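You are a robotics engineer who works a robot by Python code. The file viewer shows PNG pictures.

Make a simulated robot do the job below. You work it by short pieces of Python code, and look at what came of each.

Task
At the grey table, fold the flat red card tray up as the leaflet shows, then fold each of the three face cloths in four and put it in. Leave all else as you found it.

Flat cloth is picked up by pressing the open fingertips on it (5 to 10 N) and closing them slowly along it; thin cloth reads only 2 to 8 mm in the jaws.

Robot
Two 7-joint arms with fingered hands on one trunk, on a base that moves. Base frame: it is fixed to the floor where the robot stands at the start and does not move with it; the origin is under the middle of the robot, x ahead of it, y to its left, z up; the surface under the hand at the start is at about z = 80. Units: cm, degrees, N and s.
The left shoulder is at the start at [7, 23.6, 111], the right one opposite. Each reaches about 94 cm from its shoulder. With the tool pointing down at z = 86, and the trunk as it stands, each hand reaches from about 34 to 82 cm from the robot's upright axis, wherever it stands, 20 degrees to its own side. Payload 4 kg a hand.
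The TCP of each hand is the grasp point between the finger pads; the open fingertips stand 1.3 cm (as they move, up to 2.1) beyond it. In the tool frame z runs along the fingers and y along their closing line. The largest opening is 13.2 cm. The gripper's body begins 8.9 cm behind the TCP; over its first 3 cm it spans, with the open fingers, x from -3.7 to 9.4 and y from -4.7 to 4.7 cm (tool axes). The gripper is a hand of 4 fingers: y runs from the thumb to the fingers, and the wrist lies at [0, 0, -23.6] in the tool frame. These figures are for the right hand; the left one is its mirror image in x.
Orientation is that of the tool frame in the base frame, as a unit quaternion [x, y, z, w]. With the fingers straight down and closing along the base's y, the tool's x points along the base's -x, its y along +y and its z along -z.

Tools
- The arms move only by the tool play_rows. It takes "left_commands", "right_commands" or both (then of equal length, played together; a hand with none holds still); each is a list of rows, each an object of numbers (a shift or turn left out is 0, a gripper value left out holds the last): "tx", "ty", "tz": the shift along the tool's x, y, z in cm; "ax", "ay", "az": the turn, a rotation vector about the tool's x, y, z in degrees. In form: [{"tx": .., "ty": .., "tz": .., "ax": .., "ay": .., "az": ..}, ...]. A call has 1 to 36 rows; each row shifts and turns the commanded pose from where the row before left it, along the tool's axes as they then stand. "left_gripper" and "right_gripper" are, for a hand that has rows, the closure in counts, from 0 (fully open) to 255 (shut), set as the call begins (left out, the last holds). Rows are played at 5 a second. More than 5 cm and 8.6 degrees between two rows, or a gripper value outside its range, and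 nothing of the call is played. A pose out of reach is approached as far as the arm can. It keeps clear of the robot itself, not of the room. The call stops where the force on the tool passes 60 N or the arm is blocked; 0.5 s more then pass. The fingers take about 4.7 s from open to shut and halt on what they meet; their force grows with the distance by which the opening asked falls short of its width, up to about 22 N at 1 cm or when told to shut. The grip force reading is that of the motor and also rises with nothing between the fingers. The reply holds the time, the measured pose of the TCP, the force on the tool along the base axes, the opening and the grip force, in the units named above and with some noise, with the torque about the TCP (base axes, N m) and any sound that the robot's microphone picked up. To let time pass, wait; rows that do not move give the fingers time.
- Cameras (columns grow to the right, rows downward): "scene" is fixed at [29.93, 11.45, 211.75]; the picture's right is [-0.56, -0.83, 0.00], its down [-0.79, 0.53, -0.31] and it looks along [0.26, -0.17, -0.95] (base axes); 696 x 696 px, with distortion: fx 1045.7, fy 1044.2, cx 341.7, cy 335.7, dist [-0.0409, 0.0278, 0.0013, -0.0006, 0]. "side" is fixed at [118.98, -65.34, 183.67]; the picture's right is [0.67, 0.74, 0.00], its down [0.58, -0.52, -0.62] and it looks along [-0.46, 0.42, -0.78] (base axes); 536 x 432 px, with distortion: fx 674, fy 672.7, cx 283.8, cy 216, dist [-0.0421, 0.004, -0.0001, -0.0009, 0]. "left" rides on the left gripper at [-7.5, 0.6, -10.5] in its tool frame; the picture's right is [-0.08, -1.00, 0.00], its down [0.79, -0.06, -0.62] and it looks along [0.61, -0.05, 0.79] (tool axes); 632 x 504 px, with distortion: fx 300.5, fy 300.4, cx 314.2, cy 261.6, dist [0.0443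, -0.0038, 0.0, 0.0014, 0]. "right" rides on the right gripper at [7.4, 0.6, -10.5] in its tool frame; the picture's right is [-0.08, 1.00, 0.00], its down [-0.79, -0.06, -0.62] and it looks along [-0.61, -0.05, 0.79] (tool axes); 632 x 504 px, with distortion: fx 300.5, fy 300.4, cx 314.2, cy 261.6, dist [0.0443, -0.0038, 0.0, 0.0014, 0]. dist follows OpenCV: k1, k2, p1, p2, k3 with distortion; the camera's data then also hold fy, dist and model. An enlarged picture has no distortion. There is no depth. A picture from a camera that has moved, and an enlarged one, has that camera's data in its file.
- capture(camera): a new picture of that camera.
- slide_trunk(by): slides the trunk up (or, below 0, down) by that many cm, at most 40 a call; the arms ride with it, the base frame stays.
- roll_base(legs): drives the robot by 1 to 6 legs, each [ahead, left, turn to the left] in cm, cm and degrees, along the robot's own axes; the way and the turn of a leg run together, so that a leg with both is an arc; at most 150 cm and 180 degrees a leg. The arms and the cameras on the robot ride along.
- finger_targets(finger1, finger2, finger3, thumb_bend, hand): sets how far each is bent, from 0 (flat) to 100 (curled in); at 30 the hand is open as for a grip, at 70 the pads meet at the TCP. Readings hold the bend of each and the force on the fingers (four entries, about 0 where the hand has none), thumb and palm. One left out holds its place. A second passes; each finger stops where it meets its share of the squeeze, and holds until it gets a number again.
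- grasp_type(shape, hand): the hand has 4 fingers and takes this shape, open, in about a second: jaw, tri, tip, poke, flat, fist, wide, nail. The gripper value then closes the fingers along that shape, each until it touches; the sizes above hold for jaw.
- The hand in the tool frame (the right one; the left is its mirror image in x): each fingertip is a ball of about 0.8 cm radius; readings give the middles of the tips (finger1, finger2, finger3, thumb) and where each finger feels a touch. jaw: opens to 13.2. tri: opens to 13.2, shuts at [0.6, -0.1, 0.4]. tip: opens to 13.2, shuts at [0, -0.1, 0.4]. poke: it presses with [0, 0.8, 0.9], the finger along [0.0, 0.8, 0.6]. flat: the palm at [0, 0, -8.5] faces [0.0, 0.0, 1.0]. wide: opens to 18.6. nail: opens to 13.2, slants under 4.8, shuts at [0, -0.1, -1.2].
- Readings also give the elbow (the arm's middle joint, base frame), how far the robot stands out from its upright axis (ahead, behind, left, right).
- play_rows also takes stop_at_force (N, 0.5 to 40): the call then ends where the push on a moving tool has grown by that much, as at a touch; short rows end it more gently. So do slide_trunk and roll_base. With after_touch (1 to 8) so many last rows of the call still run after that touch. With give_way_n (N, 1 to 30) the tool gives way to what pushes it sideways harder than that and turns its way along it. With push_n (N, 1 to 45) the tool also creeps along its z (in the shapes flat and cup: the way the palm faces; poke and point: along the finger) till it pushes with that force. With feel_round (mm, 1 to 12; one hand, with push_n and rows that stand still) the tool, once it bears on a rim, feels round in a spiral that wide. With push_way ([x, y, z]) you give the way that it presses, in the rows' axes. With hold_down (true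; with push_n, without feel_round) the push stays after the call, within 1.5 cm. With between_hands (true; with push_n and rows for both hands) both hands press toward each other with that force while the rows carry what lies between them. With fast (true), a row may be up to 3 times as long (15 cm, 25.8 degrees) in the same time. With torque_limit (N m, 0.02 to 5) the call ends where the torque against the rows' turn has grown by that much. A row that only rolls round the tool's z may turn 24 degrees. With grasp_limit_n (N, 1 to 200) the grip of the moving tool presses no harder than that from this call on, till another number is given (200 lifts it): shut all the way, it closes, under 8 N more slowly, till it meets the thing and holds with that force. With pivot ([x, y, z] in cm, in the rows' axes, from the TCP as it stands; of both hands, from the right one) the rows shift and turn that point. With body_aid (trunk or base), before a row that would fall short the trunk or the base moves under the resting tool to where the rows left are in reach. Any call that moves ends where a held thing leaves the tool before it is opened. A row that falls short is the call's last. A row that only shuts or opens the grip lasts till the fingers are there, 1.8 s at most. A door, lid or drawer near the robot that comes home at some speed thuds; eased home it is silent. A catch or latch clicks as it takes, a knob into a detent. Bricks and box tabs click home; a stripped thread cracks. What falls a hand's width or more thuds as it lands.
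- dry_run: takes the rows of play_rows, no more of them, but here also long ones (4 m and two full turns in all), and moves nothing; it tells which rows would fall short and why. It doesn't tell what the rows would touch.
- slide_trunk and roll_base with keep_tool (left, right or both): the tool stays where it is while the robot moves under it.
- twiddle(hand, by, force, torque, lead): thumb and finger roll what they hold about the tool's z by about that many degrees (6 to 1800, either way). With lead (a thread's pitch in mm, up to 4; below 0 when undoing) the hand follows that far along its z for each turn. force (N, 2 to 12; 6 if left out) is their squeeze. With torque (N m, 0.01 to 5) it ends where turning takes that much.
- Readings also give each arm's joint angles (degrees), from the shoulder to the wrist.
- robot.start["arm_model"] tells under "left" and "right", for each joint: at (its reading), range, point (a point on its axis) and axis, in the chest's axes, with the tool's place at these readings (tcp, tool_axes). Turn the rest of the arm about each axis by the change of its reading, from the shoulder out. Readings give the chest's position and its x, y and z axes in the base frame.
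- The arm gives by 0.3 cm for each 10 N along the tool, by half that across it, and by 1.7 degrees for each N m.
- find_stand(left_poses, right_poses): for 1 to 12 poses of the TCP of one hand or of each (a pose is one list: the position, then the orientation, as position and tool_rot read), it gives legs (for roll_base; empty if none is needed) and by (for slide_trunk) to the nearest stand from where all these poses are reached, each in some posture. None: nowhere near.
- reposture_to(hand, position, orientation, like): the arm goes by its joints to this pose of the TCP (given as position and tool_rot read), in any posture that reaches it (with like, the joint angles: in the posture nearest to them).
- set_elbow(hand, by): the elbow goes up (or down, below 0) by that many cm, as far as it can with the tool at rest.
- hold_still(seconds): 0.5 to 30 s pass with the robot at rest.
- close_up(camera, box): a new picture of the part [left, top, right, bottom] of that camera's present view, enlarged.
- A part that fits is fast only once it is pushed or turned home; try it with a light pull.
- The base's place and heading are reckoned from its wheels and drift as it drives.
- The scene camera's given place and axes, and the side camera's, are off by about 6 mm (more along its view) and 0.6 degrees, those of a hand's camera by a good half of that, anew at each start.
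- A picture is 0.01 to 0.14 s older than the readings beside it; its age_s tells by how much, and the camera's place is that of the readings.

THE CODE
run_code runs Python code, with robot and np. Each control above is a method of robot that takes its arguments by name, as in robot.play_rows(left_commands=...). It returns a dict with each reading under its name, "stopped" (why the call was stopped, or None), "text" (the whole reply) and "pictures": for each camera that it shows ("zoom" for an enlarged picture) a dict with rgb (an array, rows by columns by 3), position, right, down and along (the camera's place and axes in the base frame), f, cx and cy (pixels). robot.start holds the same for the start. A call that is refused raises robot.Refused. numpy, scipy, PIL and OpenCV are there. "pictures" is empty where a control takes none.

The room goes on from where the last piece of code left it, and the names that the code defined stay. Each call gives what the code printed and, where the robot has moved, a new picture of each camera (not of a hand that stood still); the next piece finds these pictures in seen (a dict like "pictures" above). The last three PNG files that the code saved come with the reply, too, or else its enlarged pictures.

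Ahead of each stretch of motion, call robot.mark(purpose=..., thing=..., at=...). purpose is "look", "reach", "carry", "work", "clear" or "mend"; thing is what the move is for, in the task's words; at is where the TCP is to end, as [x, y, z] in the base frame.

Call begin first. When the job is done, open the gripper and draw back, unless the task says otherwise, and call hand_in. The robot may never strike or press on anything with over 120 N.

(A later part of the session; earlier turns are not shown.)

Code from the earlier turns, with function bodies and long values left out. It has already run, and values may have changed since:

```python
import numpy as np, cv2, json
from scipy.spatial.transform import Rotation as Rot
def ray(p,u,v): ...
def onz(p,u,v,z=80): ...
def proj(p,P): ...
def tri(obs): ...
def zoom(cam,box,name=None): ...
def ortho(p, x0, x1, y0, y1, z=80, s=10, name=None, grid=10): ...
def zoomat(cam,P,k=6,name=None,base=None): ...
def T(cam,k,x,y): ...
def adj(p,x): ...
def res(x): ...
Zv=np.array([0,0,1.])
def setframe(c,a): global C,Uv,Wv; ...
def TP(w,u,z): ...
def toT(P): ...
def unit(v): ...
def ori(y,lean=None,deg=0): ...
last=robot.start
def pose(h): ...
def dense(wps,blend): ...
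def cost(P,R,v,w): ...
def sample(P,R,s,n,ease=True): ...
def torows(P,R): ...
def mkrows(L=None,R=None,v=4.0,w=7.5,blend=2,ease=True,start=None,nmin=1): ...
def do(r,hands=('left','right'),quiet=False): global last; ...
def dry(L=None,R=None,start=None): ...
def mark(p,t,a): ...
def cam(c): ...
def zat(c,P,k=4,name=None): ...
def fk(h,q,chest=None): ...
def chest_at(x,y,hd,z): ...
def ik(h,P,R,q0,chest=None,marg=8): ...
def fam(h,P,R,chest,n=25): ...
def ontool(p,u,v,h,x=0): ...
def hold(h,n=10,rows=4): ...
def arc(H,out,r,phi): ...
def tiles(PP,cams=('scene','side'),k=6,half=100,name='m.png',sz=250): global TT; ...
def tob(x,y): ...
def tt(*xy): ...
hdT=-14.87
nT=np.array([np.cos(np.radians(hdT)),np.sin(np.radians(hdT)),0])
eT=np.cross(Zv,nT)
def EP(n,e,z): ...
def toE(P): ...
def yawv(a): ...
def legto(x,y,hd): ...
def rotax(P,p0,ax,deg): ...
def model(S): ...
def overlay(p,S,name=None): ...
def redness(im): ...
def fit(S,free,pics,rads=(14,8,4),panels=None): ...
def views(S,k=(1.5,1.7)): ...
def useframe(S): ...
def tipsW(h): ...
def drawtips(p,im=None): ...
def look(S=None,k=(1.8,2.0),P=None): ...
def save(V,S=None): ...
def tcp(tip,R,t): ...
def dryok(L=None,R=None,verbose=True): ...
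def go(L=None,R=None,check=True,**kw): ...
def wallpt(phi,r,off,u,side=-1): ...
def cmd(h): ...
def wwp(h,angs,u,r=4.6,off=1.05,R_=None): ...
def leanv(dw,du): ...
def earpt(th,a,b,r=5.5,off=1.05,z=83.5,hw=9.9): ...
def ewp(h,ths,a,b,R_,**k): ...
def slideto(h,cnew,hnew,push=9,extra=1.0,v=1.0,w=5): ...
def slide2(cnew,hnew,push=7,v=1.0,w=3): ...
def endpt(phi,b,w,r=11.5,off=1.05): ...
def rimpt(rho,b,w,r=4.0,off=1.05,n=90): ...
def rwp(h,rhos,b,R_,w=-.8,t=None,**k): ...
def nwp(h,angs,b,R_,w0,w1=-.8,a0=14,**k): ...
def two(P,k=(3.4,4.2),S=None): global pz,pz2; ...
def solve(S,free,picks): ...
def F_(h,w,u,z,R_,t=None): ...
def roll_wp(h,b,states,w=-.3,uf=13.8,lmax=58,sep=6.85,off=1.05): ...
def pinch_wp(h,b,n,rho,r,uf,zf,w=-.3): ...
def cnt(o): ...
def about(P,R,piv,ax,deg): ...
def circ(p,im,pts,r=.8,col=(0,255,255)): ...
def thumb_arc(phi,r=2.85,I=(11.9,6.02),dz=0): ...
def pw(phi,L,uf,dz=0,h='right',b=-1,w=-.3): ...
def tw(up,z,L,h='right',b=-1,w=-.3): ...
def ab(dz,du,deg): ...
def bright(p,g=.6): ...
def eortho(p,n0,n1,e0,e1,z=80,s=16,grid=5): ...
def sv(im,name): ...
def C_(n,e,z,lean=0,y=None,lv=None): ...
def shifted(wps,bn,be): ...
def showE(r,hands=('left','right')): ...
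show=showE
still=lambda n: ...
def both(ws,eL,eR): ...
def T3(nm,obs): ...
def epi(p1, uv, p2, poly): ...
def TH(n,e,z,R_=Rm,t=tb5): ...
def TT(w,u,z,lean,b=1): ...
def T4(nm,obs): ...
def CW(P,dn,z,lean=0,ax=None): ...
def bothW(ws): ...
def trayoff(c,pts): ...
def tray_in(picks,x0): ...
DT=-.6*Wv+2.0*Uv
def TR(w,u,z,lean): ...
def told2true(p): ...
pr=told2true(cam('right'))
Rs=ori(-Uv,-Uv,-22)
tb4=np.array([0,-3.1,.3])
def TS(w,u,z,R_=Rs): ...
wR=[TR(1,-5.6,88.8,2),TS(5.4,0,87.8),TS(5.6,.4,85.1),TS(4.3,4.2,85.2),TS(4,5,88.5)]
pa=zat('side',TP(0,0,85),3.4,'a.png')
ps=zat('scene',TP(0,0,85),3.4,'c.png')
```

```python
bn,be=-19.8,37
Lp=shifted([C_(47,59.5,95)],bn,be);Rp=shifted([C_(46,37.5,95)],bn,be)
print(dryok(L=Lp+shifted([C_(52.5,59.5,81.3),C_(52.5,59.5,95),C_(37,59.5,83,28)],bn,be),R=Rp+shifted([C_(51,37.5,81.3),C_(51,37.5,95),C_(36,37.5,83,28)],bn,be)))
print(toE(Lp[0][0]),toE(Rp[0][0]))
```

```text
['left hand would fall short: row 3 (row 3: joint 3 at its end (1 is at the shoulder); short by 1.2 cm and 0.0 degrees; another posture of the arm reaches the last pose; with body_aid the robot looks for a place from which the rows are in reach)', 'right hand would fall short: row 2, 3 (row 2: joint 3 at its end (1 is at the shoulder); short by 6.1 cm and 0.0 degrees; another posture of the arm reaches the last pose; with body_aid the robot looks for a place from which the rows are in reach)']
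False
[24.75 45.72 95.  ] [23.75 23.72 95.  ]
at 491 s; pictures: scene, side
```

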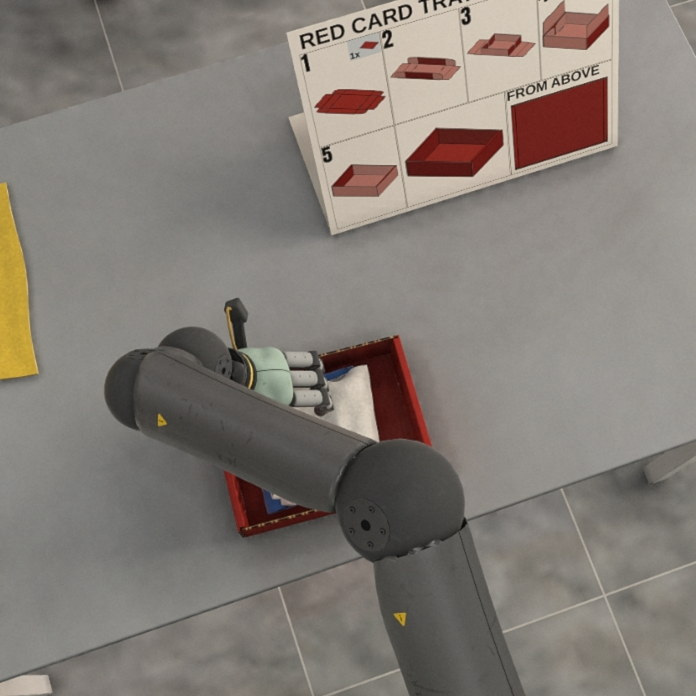

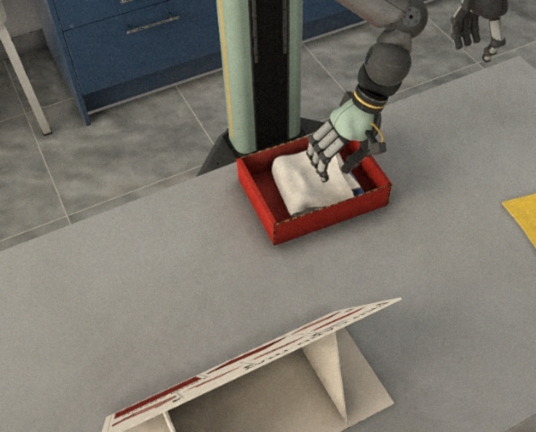

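```python
def shifted2(wps,bn,be,dh):
    x0,y0,h0=last['robot x, y, heading'];B=np.array(EP(bn,be,0));Q=Rot.from_euler('z',h0-(hdT+dh),degrees=True)
    return [(np.array([x0,y0,0])+Q.apply(p-B),Q*r) for p,r in wps]
def C2(n,e,z,lean=0,a=-4): 
    ax=Rot.from_euler('z',a,degrees=True).apply(nT);return (np.array(EP(n,e,z)),ori(-ax,-ax,lean))
for bn,be,dh in[(-17,36,6),(-15.5,35,6),(-15.5,35,10),(-14,34,8)]:
    L=[C2(47,59.5,95),C2(52.7,59.5,81.3),C2(52.7,59.5,95),C2(37,60.5,83,28)];R=[C2(46,37.5,95),C2(51.2,37.5,81.3),C2(51.2,37.5,95),C2(35.5,38.5,83,28)]
    print(bn,be,dh,dryok(L=shifted2(L,bn,be,dh),R=shifted2(R,bn,be,dh)))
pl=cam('left');b=np.array([*last['robot x, y, heading'][:2],0]);print(toE(b),last['stands out'])
for z in(10,25,40): print(z,[np.round(toE(onz(pl,u,v,z))[:2]-toE(b)[:2],1).tolist() for u,v in[(181,80),(133,10),(50,0)]])
sv(pl['rgb'],'a.png');ps=zat('side',np.array([b[0],b[1],50]),2.5,'b.png')
```

```text
-17 36 6 True
-15.5 35 6 True
-15.5 35 10 True
-14 34 8 True
[-42.05  23.22   0.  ] [72.0, 29.0, 51.0, 31.0]
10 [[19.7, 14.1], [11.8, 27.5], [-5.9, 27.6]]
25 [[24.3, 16.4], [17.6, 27.7], [2.6, 27.8]]
40 [[28.8, 18.6], [23.4, 27.9], [11.1, 27.9]]
at 491 s; pictures: scene, side, a.png, b.png
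```

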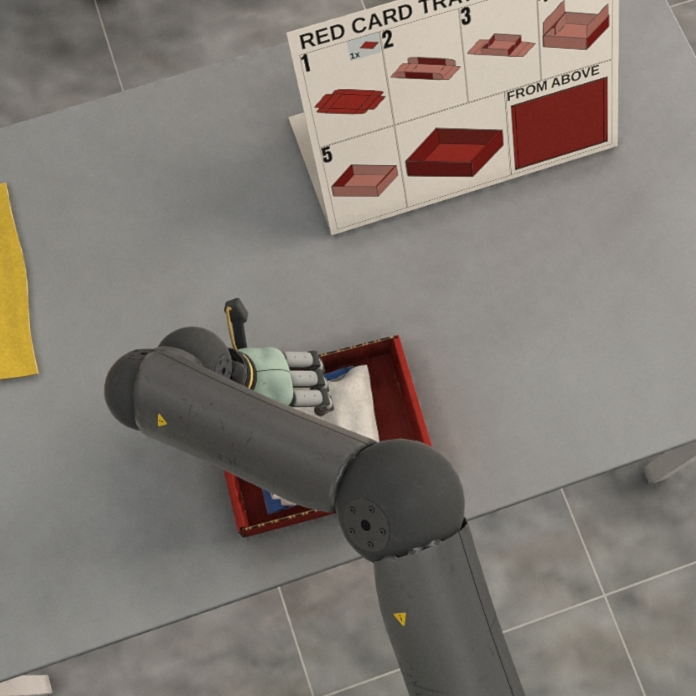

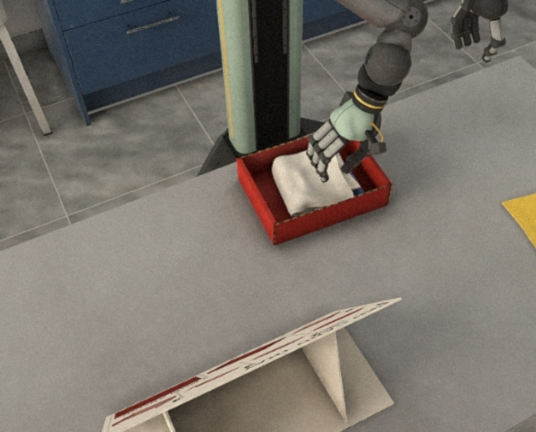

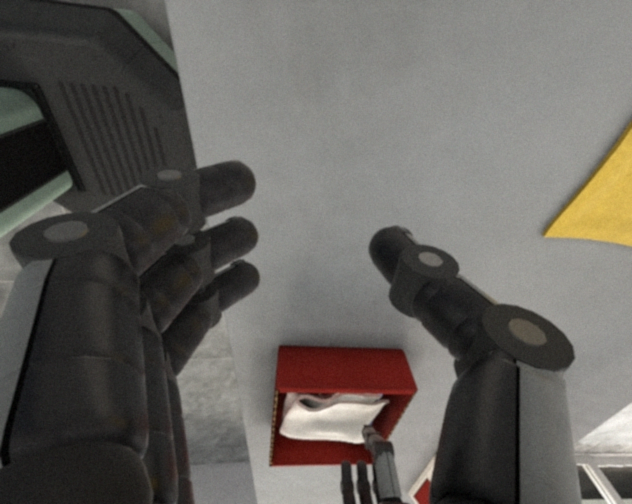

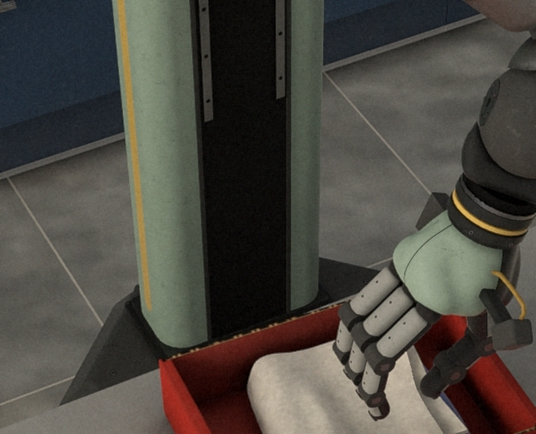

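```python
bn,be,dh=-16.8,32.5,8
L=[C2(47,59.5,95),C2(52.7,59.5,81.3),C2(52.7,59.5,95),C2(37,60.5,83,28)];R=[C2(46,37.5,95),C2(51.2,37.5,81.3),C2(51.2,37.5,95),C2(35.5,38.5,83,28)]
ok=dryok(L=shifted2(L,bn,be,dh),R=shifted2(R,bn,be,dh));print(ok)
if ok:
    mark('reach','middle line of the yellow face cloth',EP(47,48.5,95))
    P,Rr=pose('right')
    go(L=shifted2(L[:1],bn,be,dh),R=[(P+4*Zv,Rr)]+shifted2(R[:1],bn,be,dh),v=2.6,w=7,blend=3,left_gripper=cnt(3.7),right_gripper=cnt(3.7),quiet=True)
    ps=zat('scene',TP(0,0,84),3.2,'c.png')
    B=EP(bn,be,0);r=do(robot.roll_base(legs=[legto(B[0],B[1],hdT+dh)]))
    print(toE([*last['robot x, y, heading'][:2],0]),last['robot x, y, heading'])
    pl,pr=cam('left'),cam('right')
    sv(eortho(pl,31,71,28,68,z=80.1),'a.png');sv(eortho(pr,31,71,28,68,z=80.1),'b.png')
```

```text
['left hand would fall short: row 3 (row 3: joint 3 at its end (1 is at the shoulder); short by 5.7 cm and 0.0 degrees; another posture of the arm reaches the last pose; with body_aid the robot looks for a place from which the rows are in reach)']
False
at 491 s; pictures: scene, side
```

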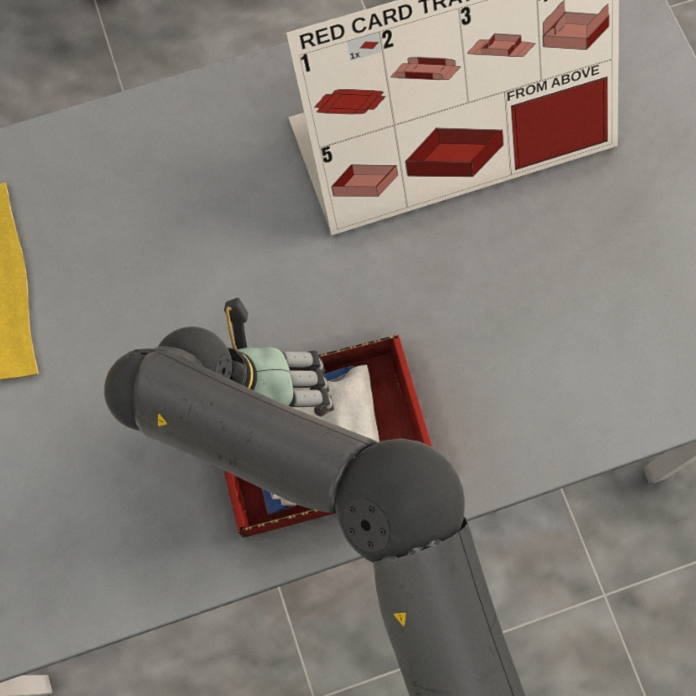

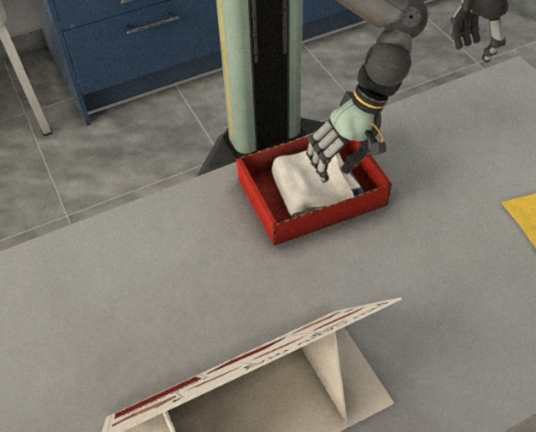

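```python
oct_=np.array([[29,14],[17.6,28.5],[-17,28.5]])
def legclear(bn,be,dh):
    Q=Rot.from_euler('z',dh,degrees=True);pts=np.array([Q.apply([*o,0])[:2] for o in oct_])+[bn+.6,be-2.0];leg=np.array([2.5,62.8]);d=[]
    for a,b in zip(pts[:-1],pts[1:]):
        t=np.clip((leg-a)@(b-a)/((b-a)@(b-a)),0,1);d.append(np.linalg.norm(leg-a-t*(b-a)))
    return min(d)
L=[C2(47,59.5,95),C2(53.7,59.5,81.3),C2(51,59.5,95,6),C2(37,60.5,83,28)];R=[C2(46,37.5,95),C2(52.2,37.5,81.3),C2(49.5,37.5,95,6),C2(35.5,38.5,83,28)]
for bn in(-17,-15,-13):
    for be in(29,31.5,34):
        print(bn,be,[(dh,round(legclear(bn,be,dh),1),dryok(L=shifted2(L,bn,be,dh),R=shifted2(R,bn,be,dh),verbose=False)) for dh in(4,8,12)])
```

```text
-17 29 [(4, np.float64(7.0), False), (8, np.float64(7.5), False), (12, np.float64(8.1), False)]
-17 31.5 [(4, np.float64(4.9), False), (8, np.float64(5.7), False), (12, np.float64(6.2), False)]
-17 34 [(4, np.float64(3.2), True), (8, np.float64(3.9), False), (12, np.float64(4.3), False)]
-15 29 [(4, np.float64(6.3), False), (8, np.float64(6.2), True), (12, np.float64(6.9), False)]
-15 31.5 [(4, np.float64(3.9), True), (8, np.float64(4.3), True), (12, np.float64(4.9), False)]
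-15 34 [(4, np.float64(1.8), True), (8, np.float64(2.5), True), (12, np.float64(3.0), False)]
-13 29 [(4, np.float64(6.2), True), (8, np.float64(5.3), True), (12, np.float64(5.6), True)]
-13 31.5 [(4, np.float64(3.7), True), (8, np.float64(3.0), True), (12, np.float64(3.7), True)]
-13 34 [(4, np.float64(1.2), True), (8, np.float64(1.1), True), (12, np.float64(1.7), True)]
at 491 s; pictures: scene, side
```

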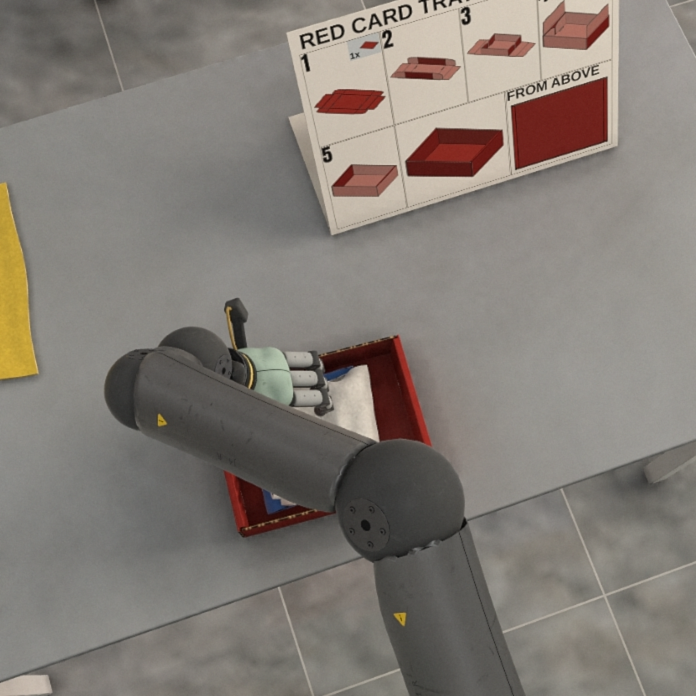

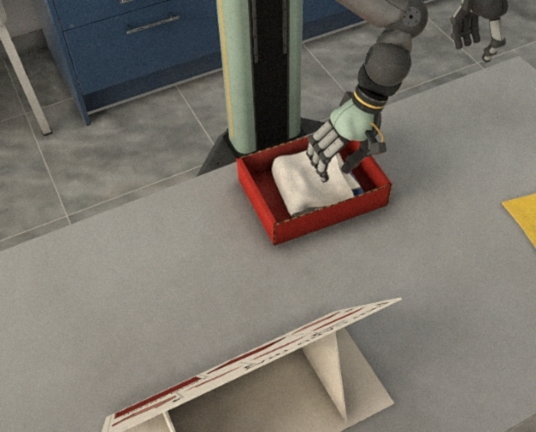

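```python
col=[np.round(toE(onz(pl,u,v,z))[:2]-toE(b)[:2],1) for u,v in[(38,83),(73,180)] for z in(25,35)];print('column foot front',col)
bn,be,dh=-14,29,6
ok=dryok(L=shifted2(L,bn,be,dh),R=shifted2(R,bn,be,dh)) and max(c[0] for c in col)<9;print(ok)
if ok:
    mark('reach','middle line of the yellow face cloth',EP(47,48.5,95))
    P,Rr=pose('right')
    go(L=shifted2(L[:1],bn,be,dh),R=[(P+4*Zv,Rr)]+shifted2(R[:1],bn,be,dh),v=2.6,w=7,blend=3,left_gripper=cnt(3.7),right_gripper=cnt(3.7),quiet=True)
    ps=zat('scene',TP(0,0,84),3.2,'c.png')
    B=EP(bn,be,0);r=do(robot.roll_base(legs=[legto(B[0],B[1],hdT+dh)]))
    print(toE([*last['robot x, y, heading'][:2],0]),last['robot x, y, heading'])
    pl,pr=cam('left'),cam('right')
    sv(eortho(pl,31,71,28,68,z=80.1),'a.png');sv(eortho(pr,31,71,28,68,z=80.1),'b.png')
```

```text
column foot front [array([-6.5, 13.4]), array([ 0.3, 15.3]), array([-8.7, -9. ]), array([-1.7, -4.5])]
True
t 497.4 stopped None
left E [47.65 59.98 94.95] F(nez) [-0.3  0.3  0. ] open 3.63 grip 0.1 bend [59.0, 59.0, 59.0, 59.0] ff [0.1, 0.0, 0.1, 0.0, 0.0, 0.0] touch None q [ 119   23 -130   74  -70   33  -52]
right E [46.68 38.   94.93] F(nez) [ 0.  -0.1  0. ] open 3.68 grip 0.1 bend [59.0, 59.0, 59.0, 59.0] ff [0.1, 0.0, 0.0, 0.0, 0.0, 0.1] touch None q [ 114   -4 -119   64  -73   35  -13]
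[-13.6   29.52   0.  ] [35.36, 33.83, -8.8]
at 497 s; pictures: scene, right, left, side, c.png, a.png, b.png
```

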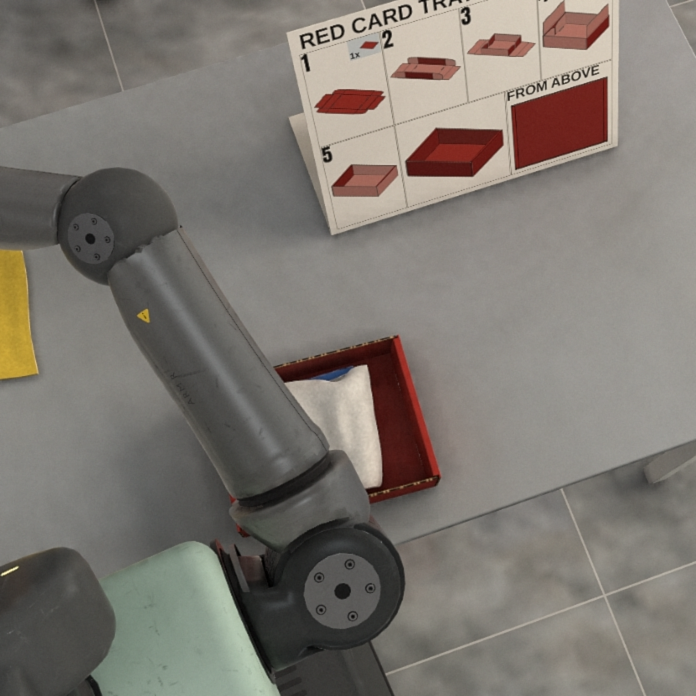

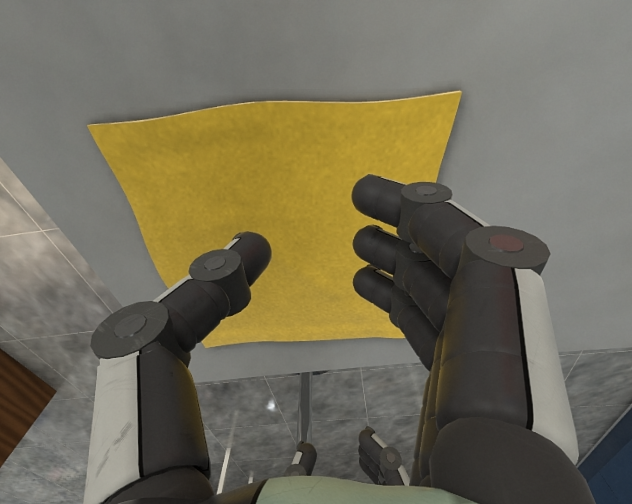

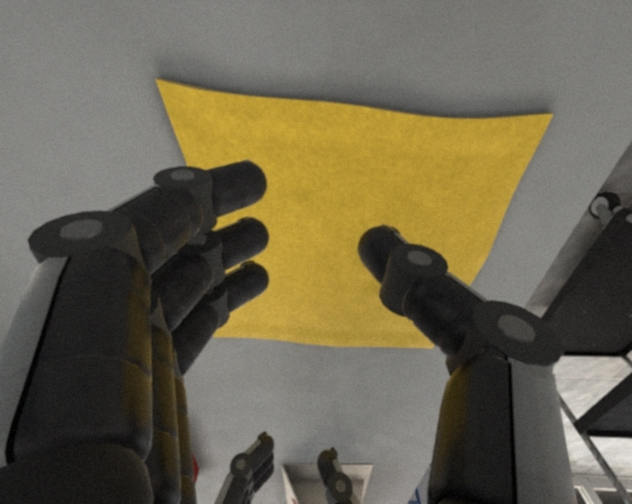

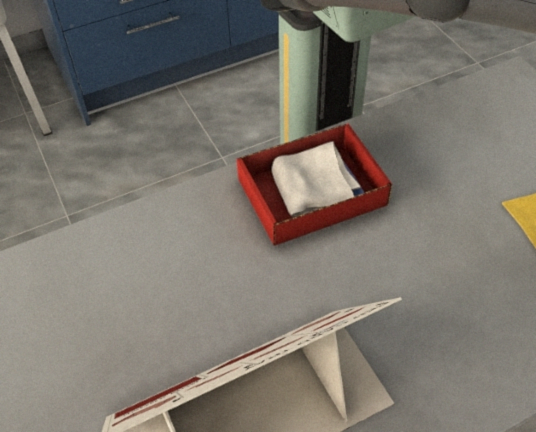

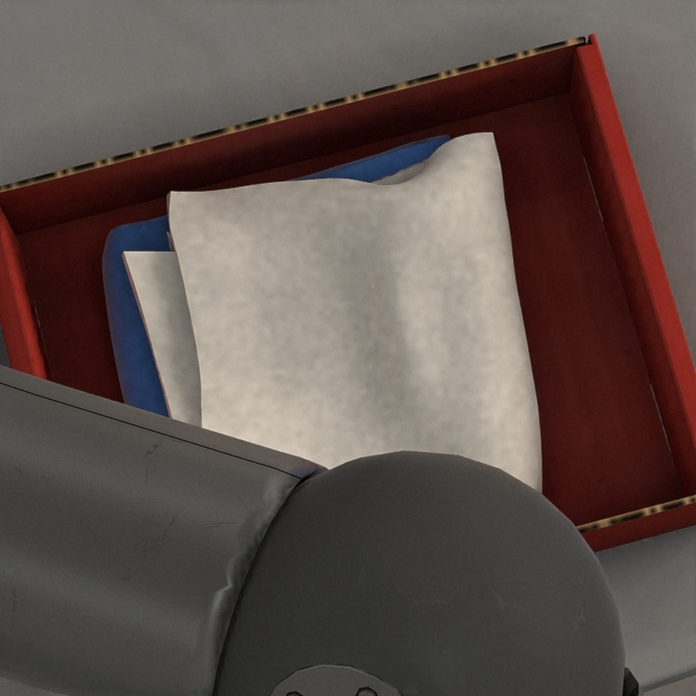

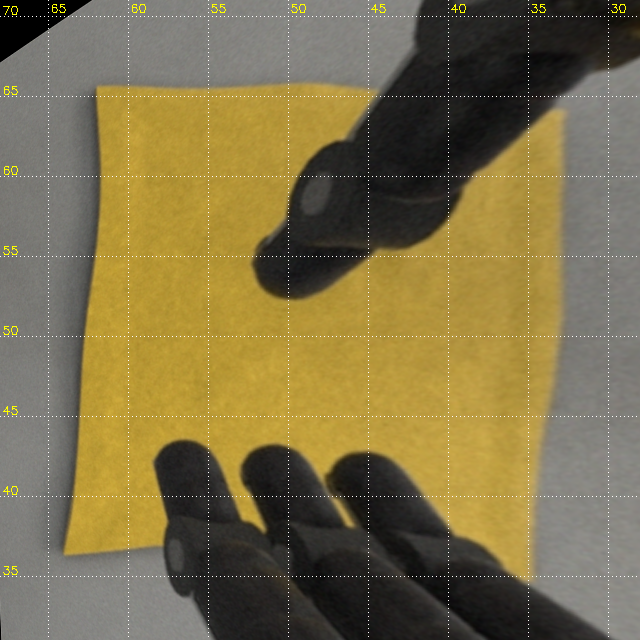

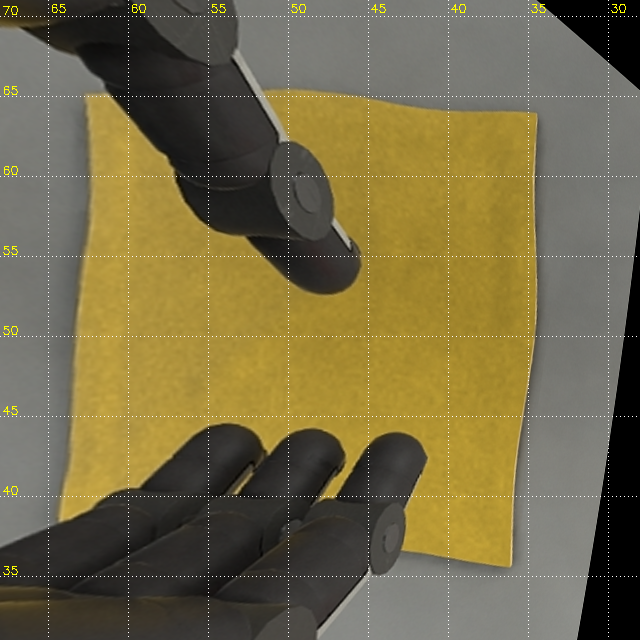

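```python
np_=unit(nT-.056*eT)
PLw,PRw=np.array(EP(51.7,59.75,80)),np.array(EP(50.55,37.4,80))
wL,wR=bothW([(0,86,-1.5),(0,82.1,-1.5)])
wa,wb=bothW([(0,88,0),(-1,95.5,8),(-15,83,28)]);print(dryok(L=wL+wa,R=wR+wb))
mark('reach','middle line of the yellow face cloth',(wL[-1][0]+wR[-1][0])/2)
go(L=wL,R=wR,v=2.2,blend=1.5,quiet=True)
r=do(robot.play_rows(left_commands=still(4),right_commands=still(4),push_n=7))
mark('work','yellow face cloth: pinch up its middle line',(wL[-1][0]+wR[-1][0])/2)
r=do(robot.play_rows(left_commands=still(3),right_commands=still(3),push_n=7,left_gripper=255,right_gripper=255,grasp_limit_n=7))
zat('left',pose('left')[0]-1.0*Zv,2.2,'a.png');zat('right',pose('right')[0]-1.0*Zv,2.2,'b.png');zat('side',EP(50,36,81),6,'c.png');
```

```text
True
t 501.6 stopped None
left E [51.68 59.66 81.46] F(nez) [ 0.3 -0.4  6.3] open 3.65 grip 0.0 bend [59.0, 59.0, 59.0, 59.0] ff [0.0, 0.0, 0.1, 0.0, 0.0, 0.1] touch None q [  99   15 -129   53  -66   29  -59]
right E [50.51 37.3  81.29] F(nez) [-0.   0.8  5.2] open 3.71 grip 0.0 bend [59.0, 59.0, 59.0, 59.0] ff [0.0, 0.0, 0.0, 0.1, 0.0, 0.0] touch None q [  98  -10 -129   47  -64   34  -19]
t 504.6 stopped None
left E [51.74 59.58 81.5 ] F(nez) [ 0.8 -0.1  6.8] open 0.06 grip 7.1 bend [73.0, 70.0, 72.0, 68.0] ff [0.0, 0.0, 0.1, 0.0, 0.1, 0.1] touch None q [  99   15 -129   53  -66   29  -59]
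right E [50.54 37.35 81.33] F(nez) [0.7 0.3 7.7] open 0.0 grip 7.1 bend [72.0, 69.0, 73.0, 68.0] ff [0.0, 0.0, 0.0, 0.0, 0.1, 0.0] touch None q [  98  -10 -129   47  -64   34  -19]
at 505 s; pictures: scene, right, left, side, a.png, b.png, c.png
```

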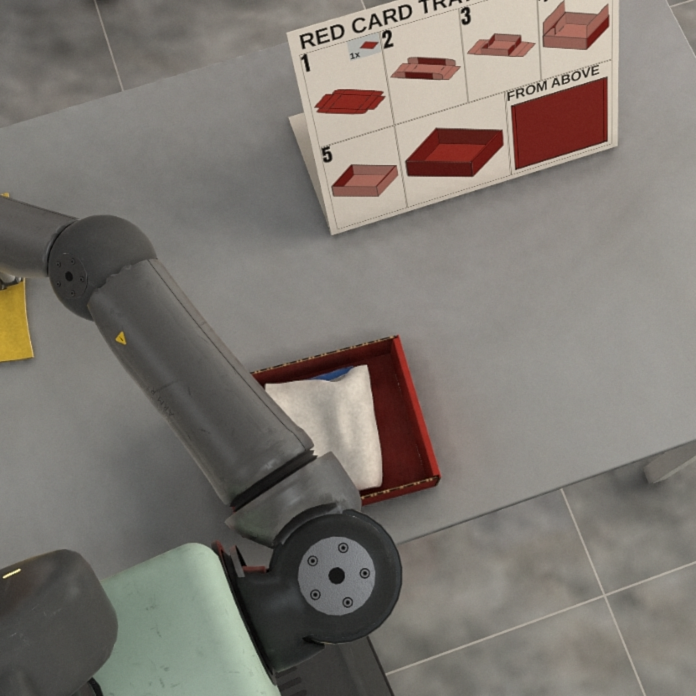

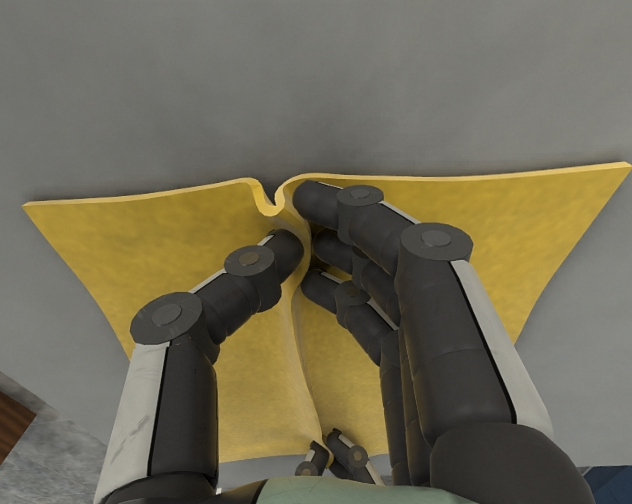

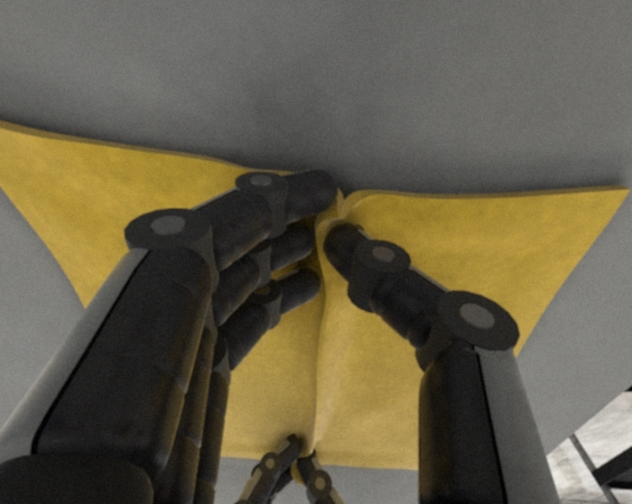

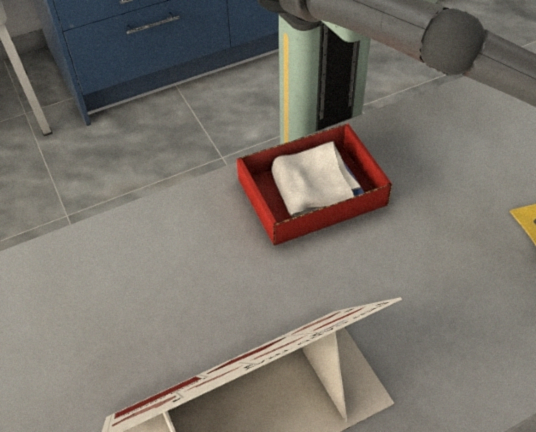

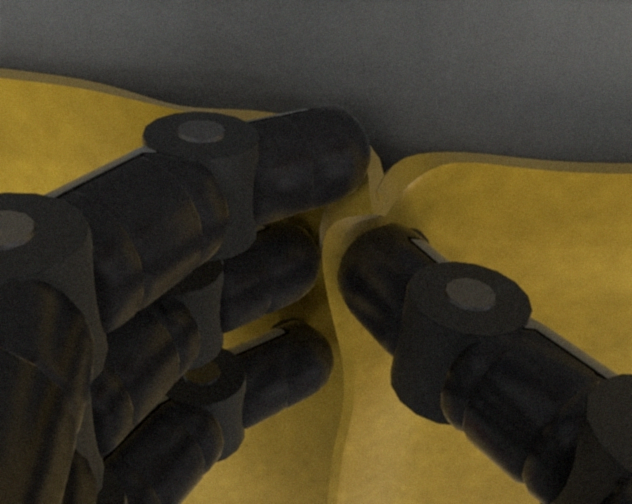

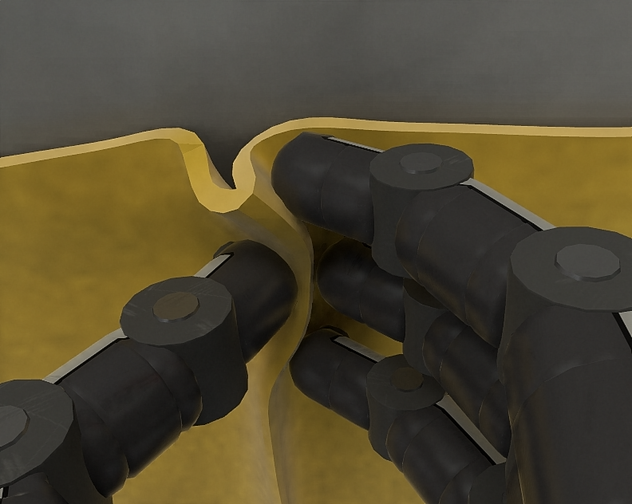

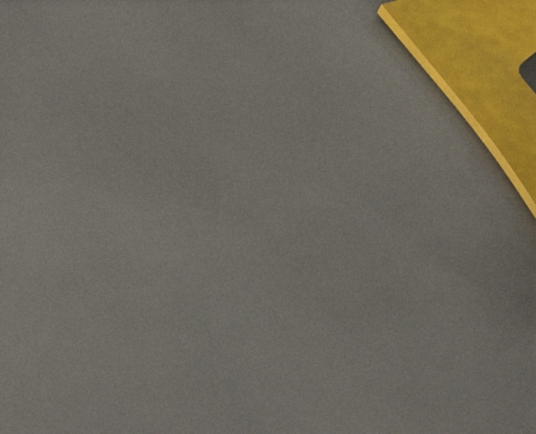

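```python
PLw,PRw=np.array(EP(51.7,59.6,80)),np.array(EP(50.55,37.38,80))
wL,wR=bothW([(0,85,0)])
mark('work','yellow face cloth: first fold',(CW(PLw,-15,83)[0]+CW(PRw,-15,83)[0])/2)
r=go(L=wL,R=wR,v=.8,ease=False,grasp_limit_n=18,left_gripper=255,right_gripper=255,start={h:cmd(h) for h in('left','right')})
if min(r['left_grip_force'],r['right_grip_force'])>10:
    wL,wR=bothW([(0,91,3),(0,97,12)])
    r=go(L=wL,R=wR,v=1.5,blend=2.5,tail=1)
P=pose('right')[0]
pa=zat('side',P-9*Zv,4,'c.png');pr=zat('right',P-9*Zv,1.8,'a.png');pl=zat('left',pose('left')[0]-9*Zv,1.8,'b.png')
```

```text
t 506.1 stopped None
left E [51.63 59.62 84.8 ] F(nez) [ 0.1 -1.2  0.3] open 0.0 grip 18.3 bend [76.0, 69.0, 74.0, 69.0] ff [0.0, 0.0, 0.0, 0.0, 0.0, 0.0] touch None q [ 103   17 -127   57  -68   28  -58]
right E [50.56 37.39 84.96] F(nez) [-0.   1.6 -0.3] open 0.0 grip 18.0 bend [75.0, 69.0, 74.0, 69.0] ff [0.0, 0.0, 0.0, 0.1, 0.0, 0.1] touch None q [ 102   -9 -126   50  -67   34  -18]
t 508.8 stopped None
left E [51.63 59.57 96.98] F(nez) [-0.3 -1.6 -0.3] open 0.0 grip 18.0 bend [76.0, 69.0, 74.0, 69.0] ff [0.0, 0.0, 0.0, 0.0, 0.0, 0.0] touch None q [ 117   29 -119   77  -70   18  -51]
right E [50.44 37.41 96.98] F(nez) [-0.3  2.1 -0.1] open 0.0 grip 17.9 bend [75.0, 69.0, 74.0, 69.0] ff [0.0, 0.0, 0.0, 0.0, 0.0, 0.1] touch None q [ 116   -1 -117   70  -71   22  -10]
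at 510 s; pictures: scene, right, left, side, c.png, a.png, b.png
```

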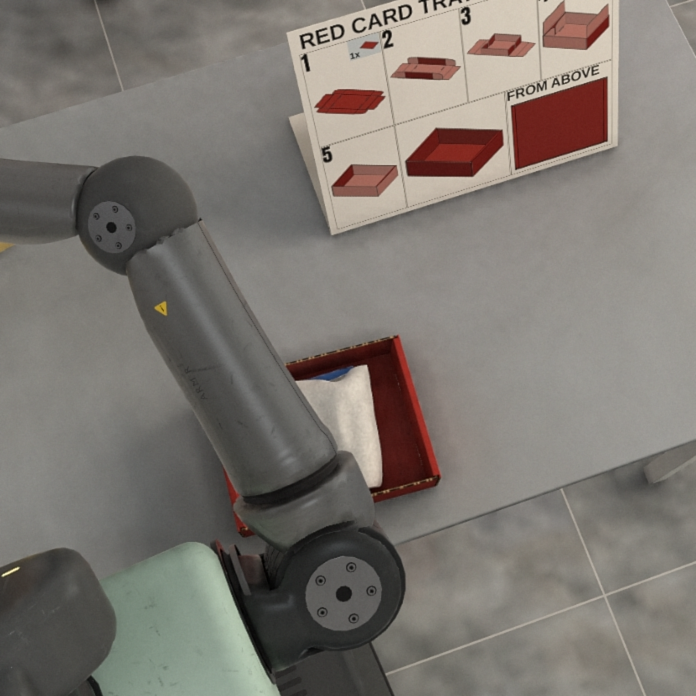

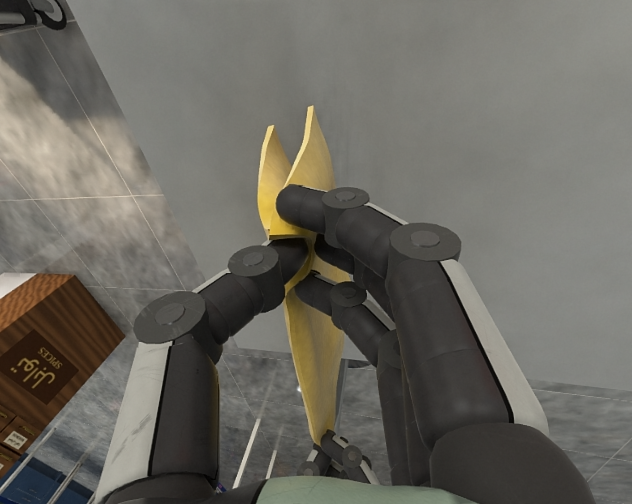

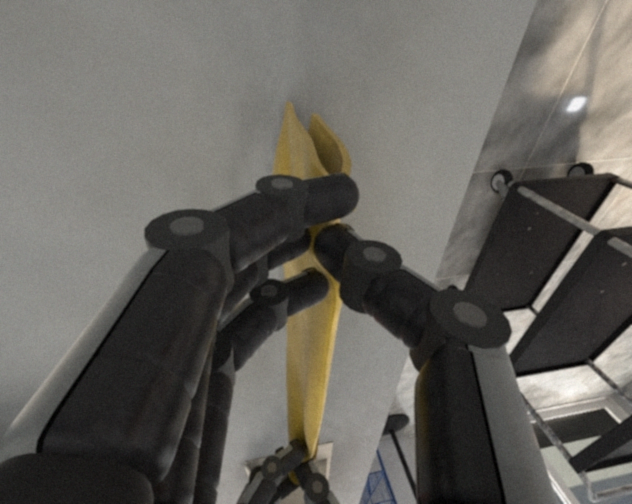

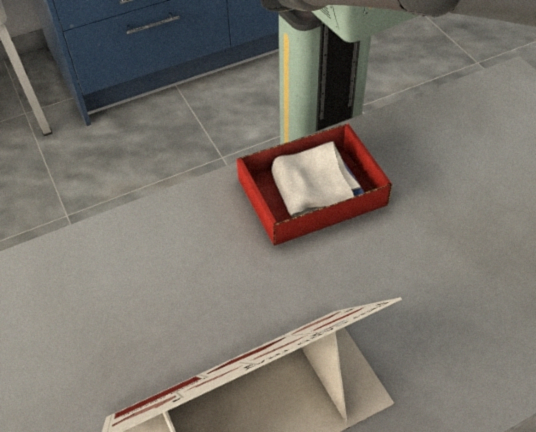

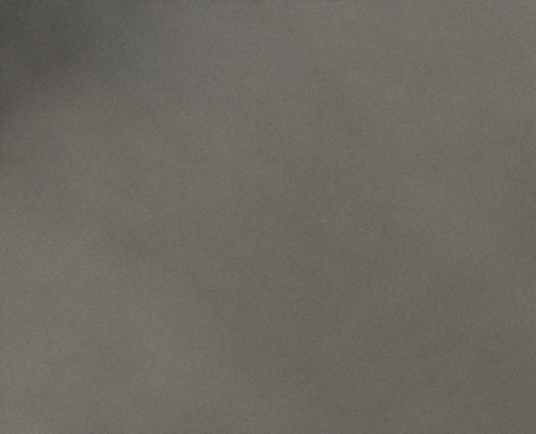

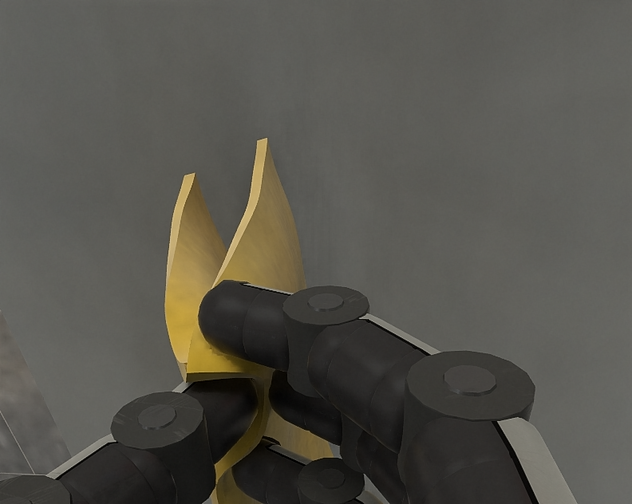

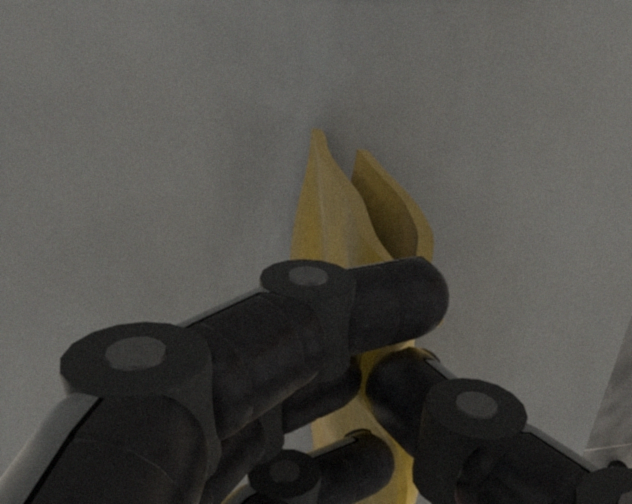

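```python
import inspect
show(last)
ps=cam('side');pc=cam('scene');pl=cam('left');pr=cam('right')
sv(np.hstack([pl['rgb'],pr['rgb']]),'h.png');sv(pc['rgb'],'s.png');sv(ps['rgb'],'d.png')
```

```text
t 508.8 stopped None
left E [51.63 59.57 96.98] F(nez) [-0.3 -1.6 -0.3] open 0.0 grip 18.0 bend [76.0, 69.0, 74.0, 69.0] ff [0.0, 0.0, 0.0, 0.0, 0.0, 0.0] touch [None, None, None, [0.03, -7.6, 1.09]] q [ 117   29 -119   77  -70   18  -51]
right E [50.44 37.41 96.98] F(nez) [-0.3  2.1 -0.1] open 0.0 grip 17.9 bend [75.0, 69.0, 74.0, 69.0] ff [0.0, 0.0, 0.0, 0.0, 0.0, 0.1] touch [[2.34, 0.76, 0.36], [-0.01, 0.74, 0.38], [-2.25, 0.8, 0.36], [-0.06, -0.15, 0.11]] q [ 116   -1 -117   70  -71   22  -10]
at 510 s; pictures: h.png, s.png, d.png
```

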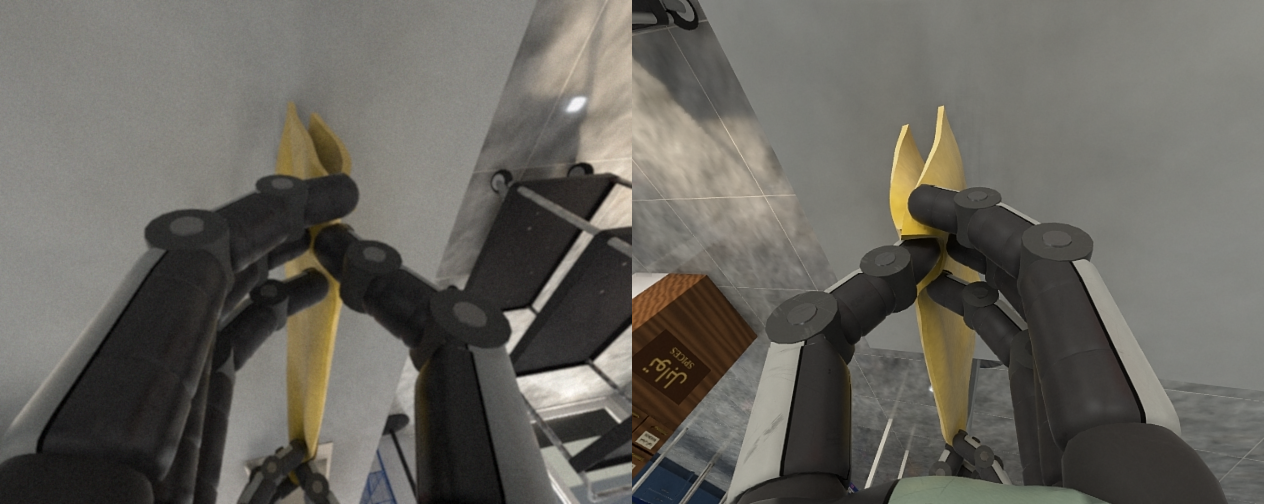

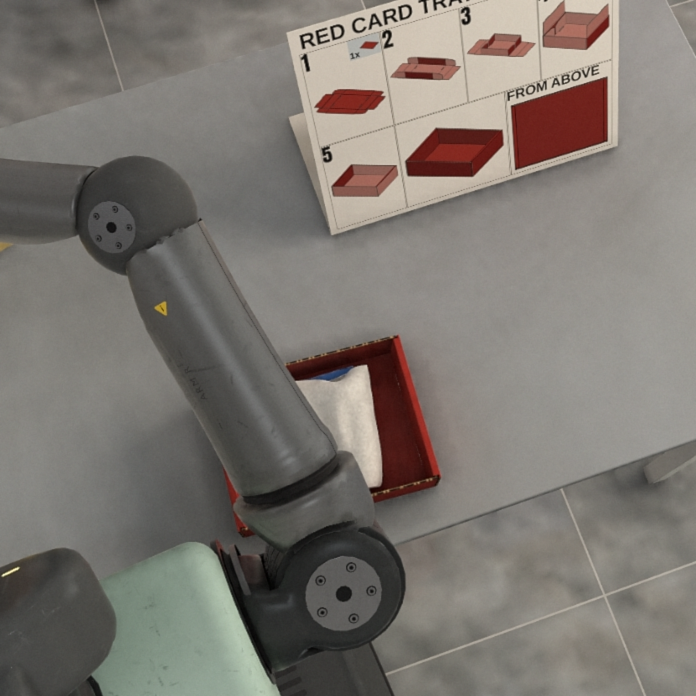

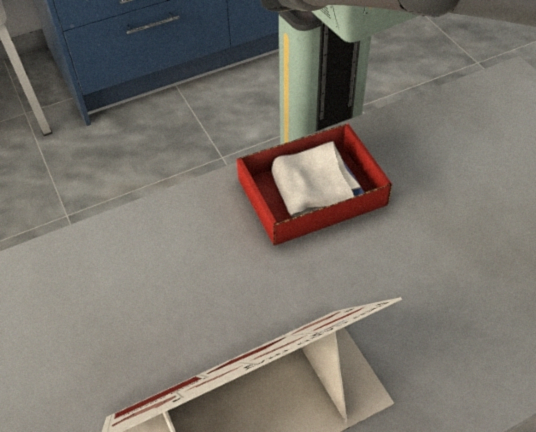

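```python
wL,wR=bothW([(-1.3,94.8,14),(-5.2,92.6,17),(-9,88.7,22)])
print([toE(p) for p,_ in wL],[toE(p) for p,_ in wR])
mark('work','yellow face cloth',bothW([(-15,83,28)])[1][0][0])
r=go(L=wL,R=wR,v=1.3,w=4)
pl=cam('left');pr=cam('right')
sv(np.hstack([pl['rgb'],pr['rgb']]),'h.png')
```

```text
[array([50.4 , 59.67, 94.8 ]), array([46.51, 59.89, 92.6 ]), array([42.71, 60.1 , 88.7 ])] [array([49.25, 37.45, 94.8 ]), array([45.36, 37.67, 92.6 ]), array([41.56, 37.88, 88.7 ])]
t 513.1 stopped None
left E [42.66 60.15 88.67] F(nez) [-0.1 -2.2 -0.1] open 0.0 grip 17.7 bend [76.0, 69.0, 74.0, 69.0] ff [0.0, 0.0, 0.1, 0.1, 0.0, 0.1] touch None q [ 113   49 -120  111  -59   -8  -39]
right E [41.51 37.89 88.58] F(nez) [-0.4  3.3  0. ] open 0.0 grip 17.9 bend [75.0, 69.0, 74.0, 69.0] ff [0.0, 0.1, 0.0, 0.1, 0.1, 0.1] touch None q [ 112    0 -116   98  -69   -3   16]
at 513 s; pictures: scene, right, left, side, h.png
```

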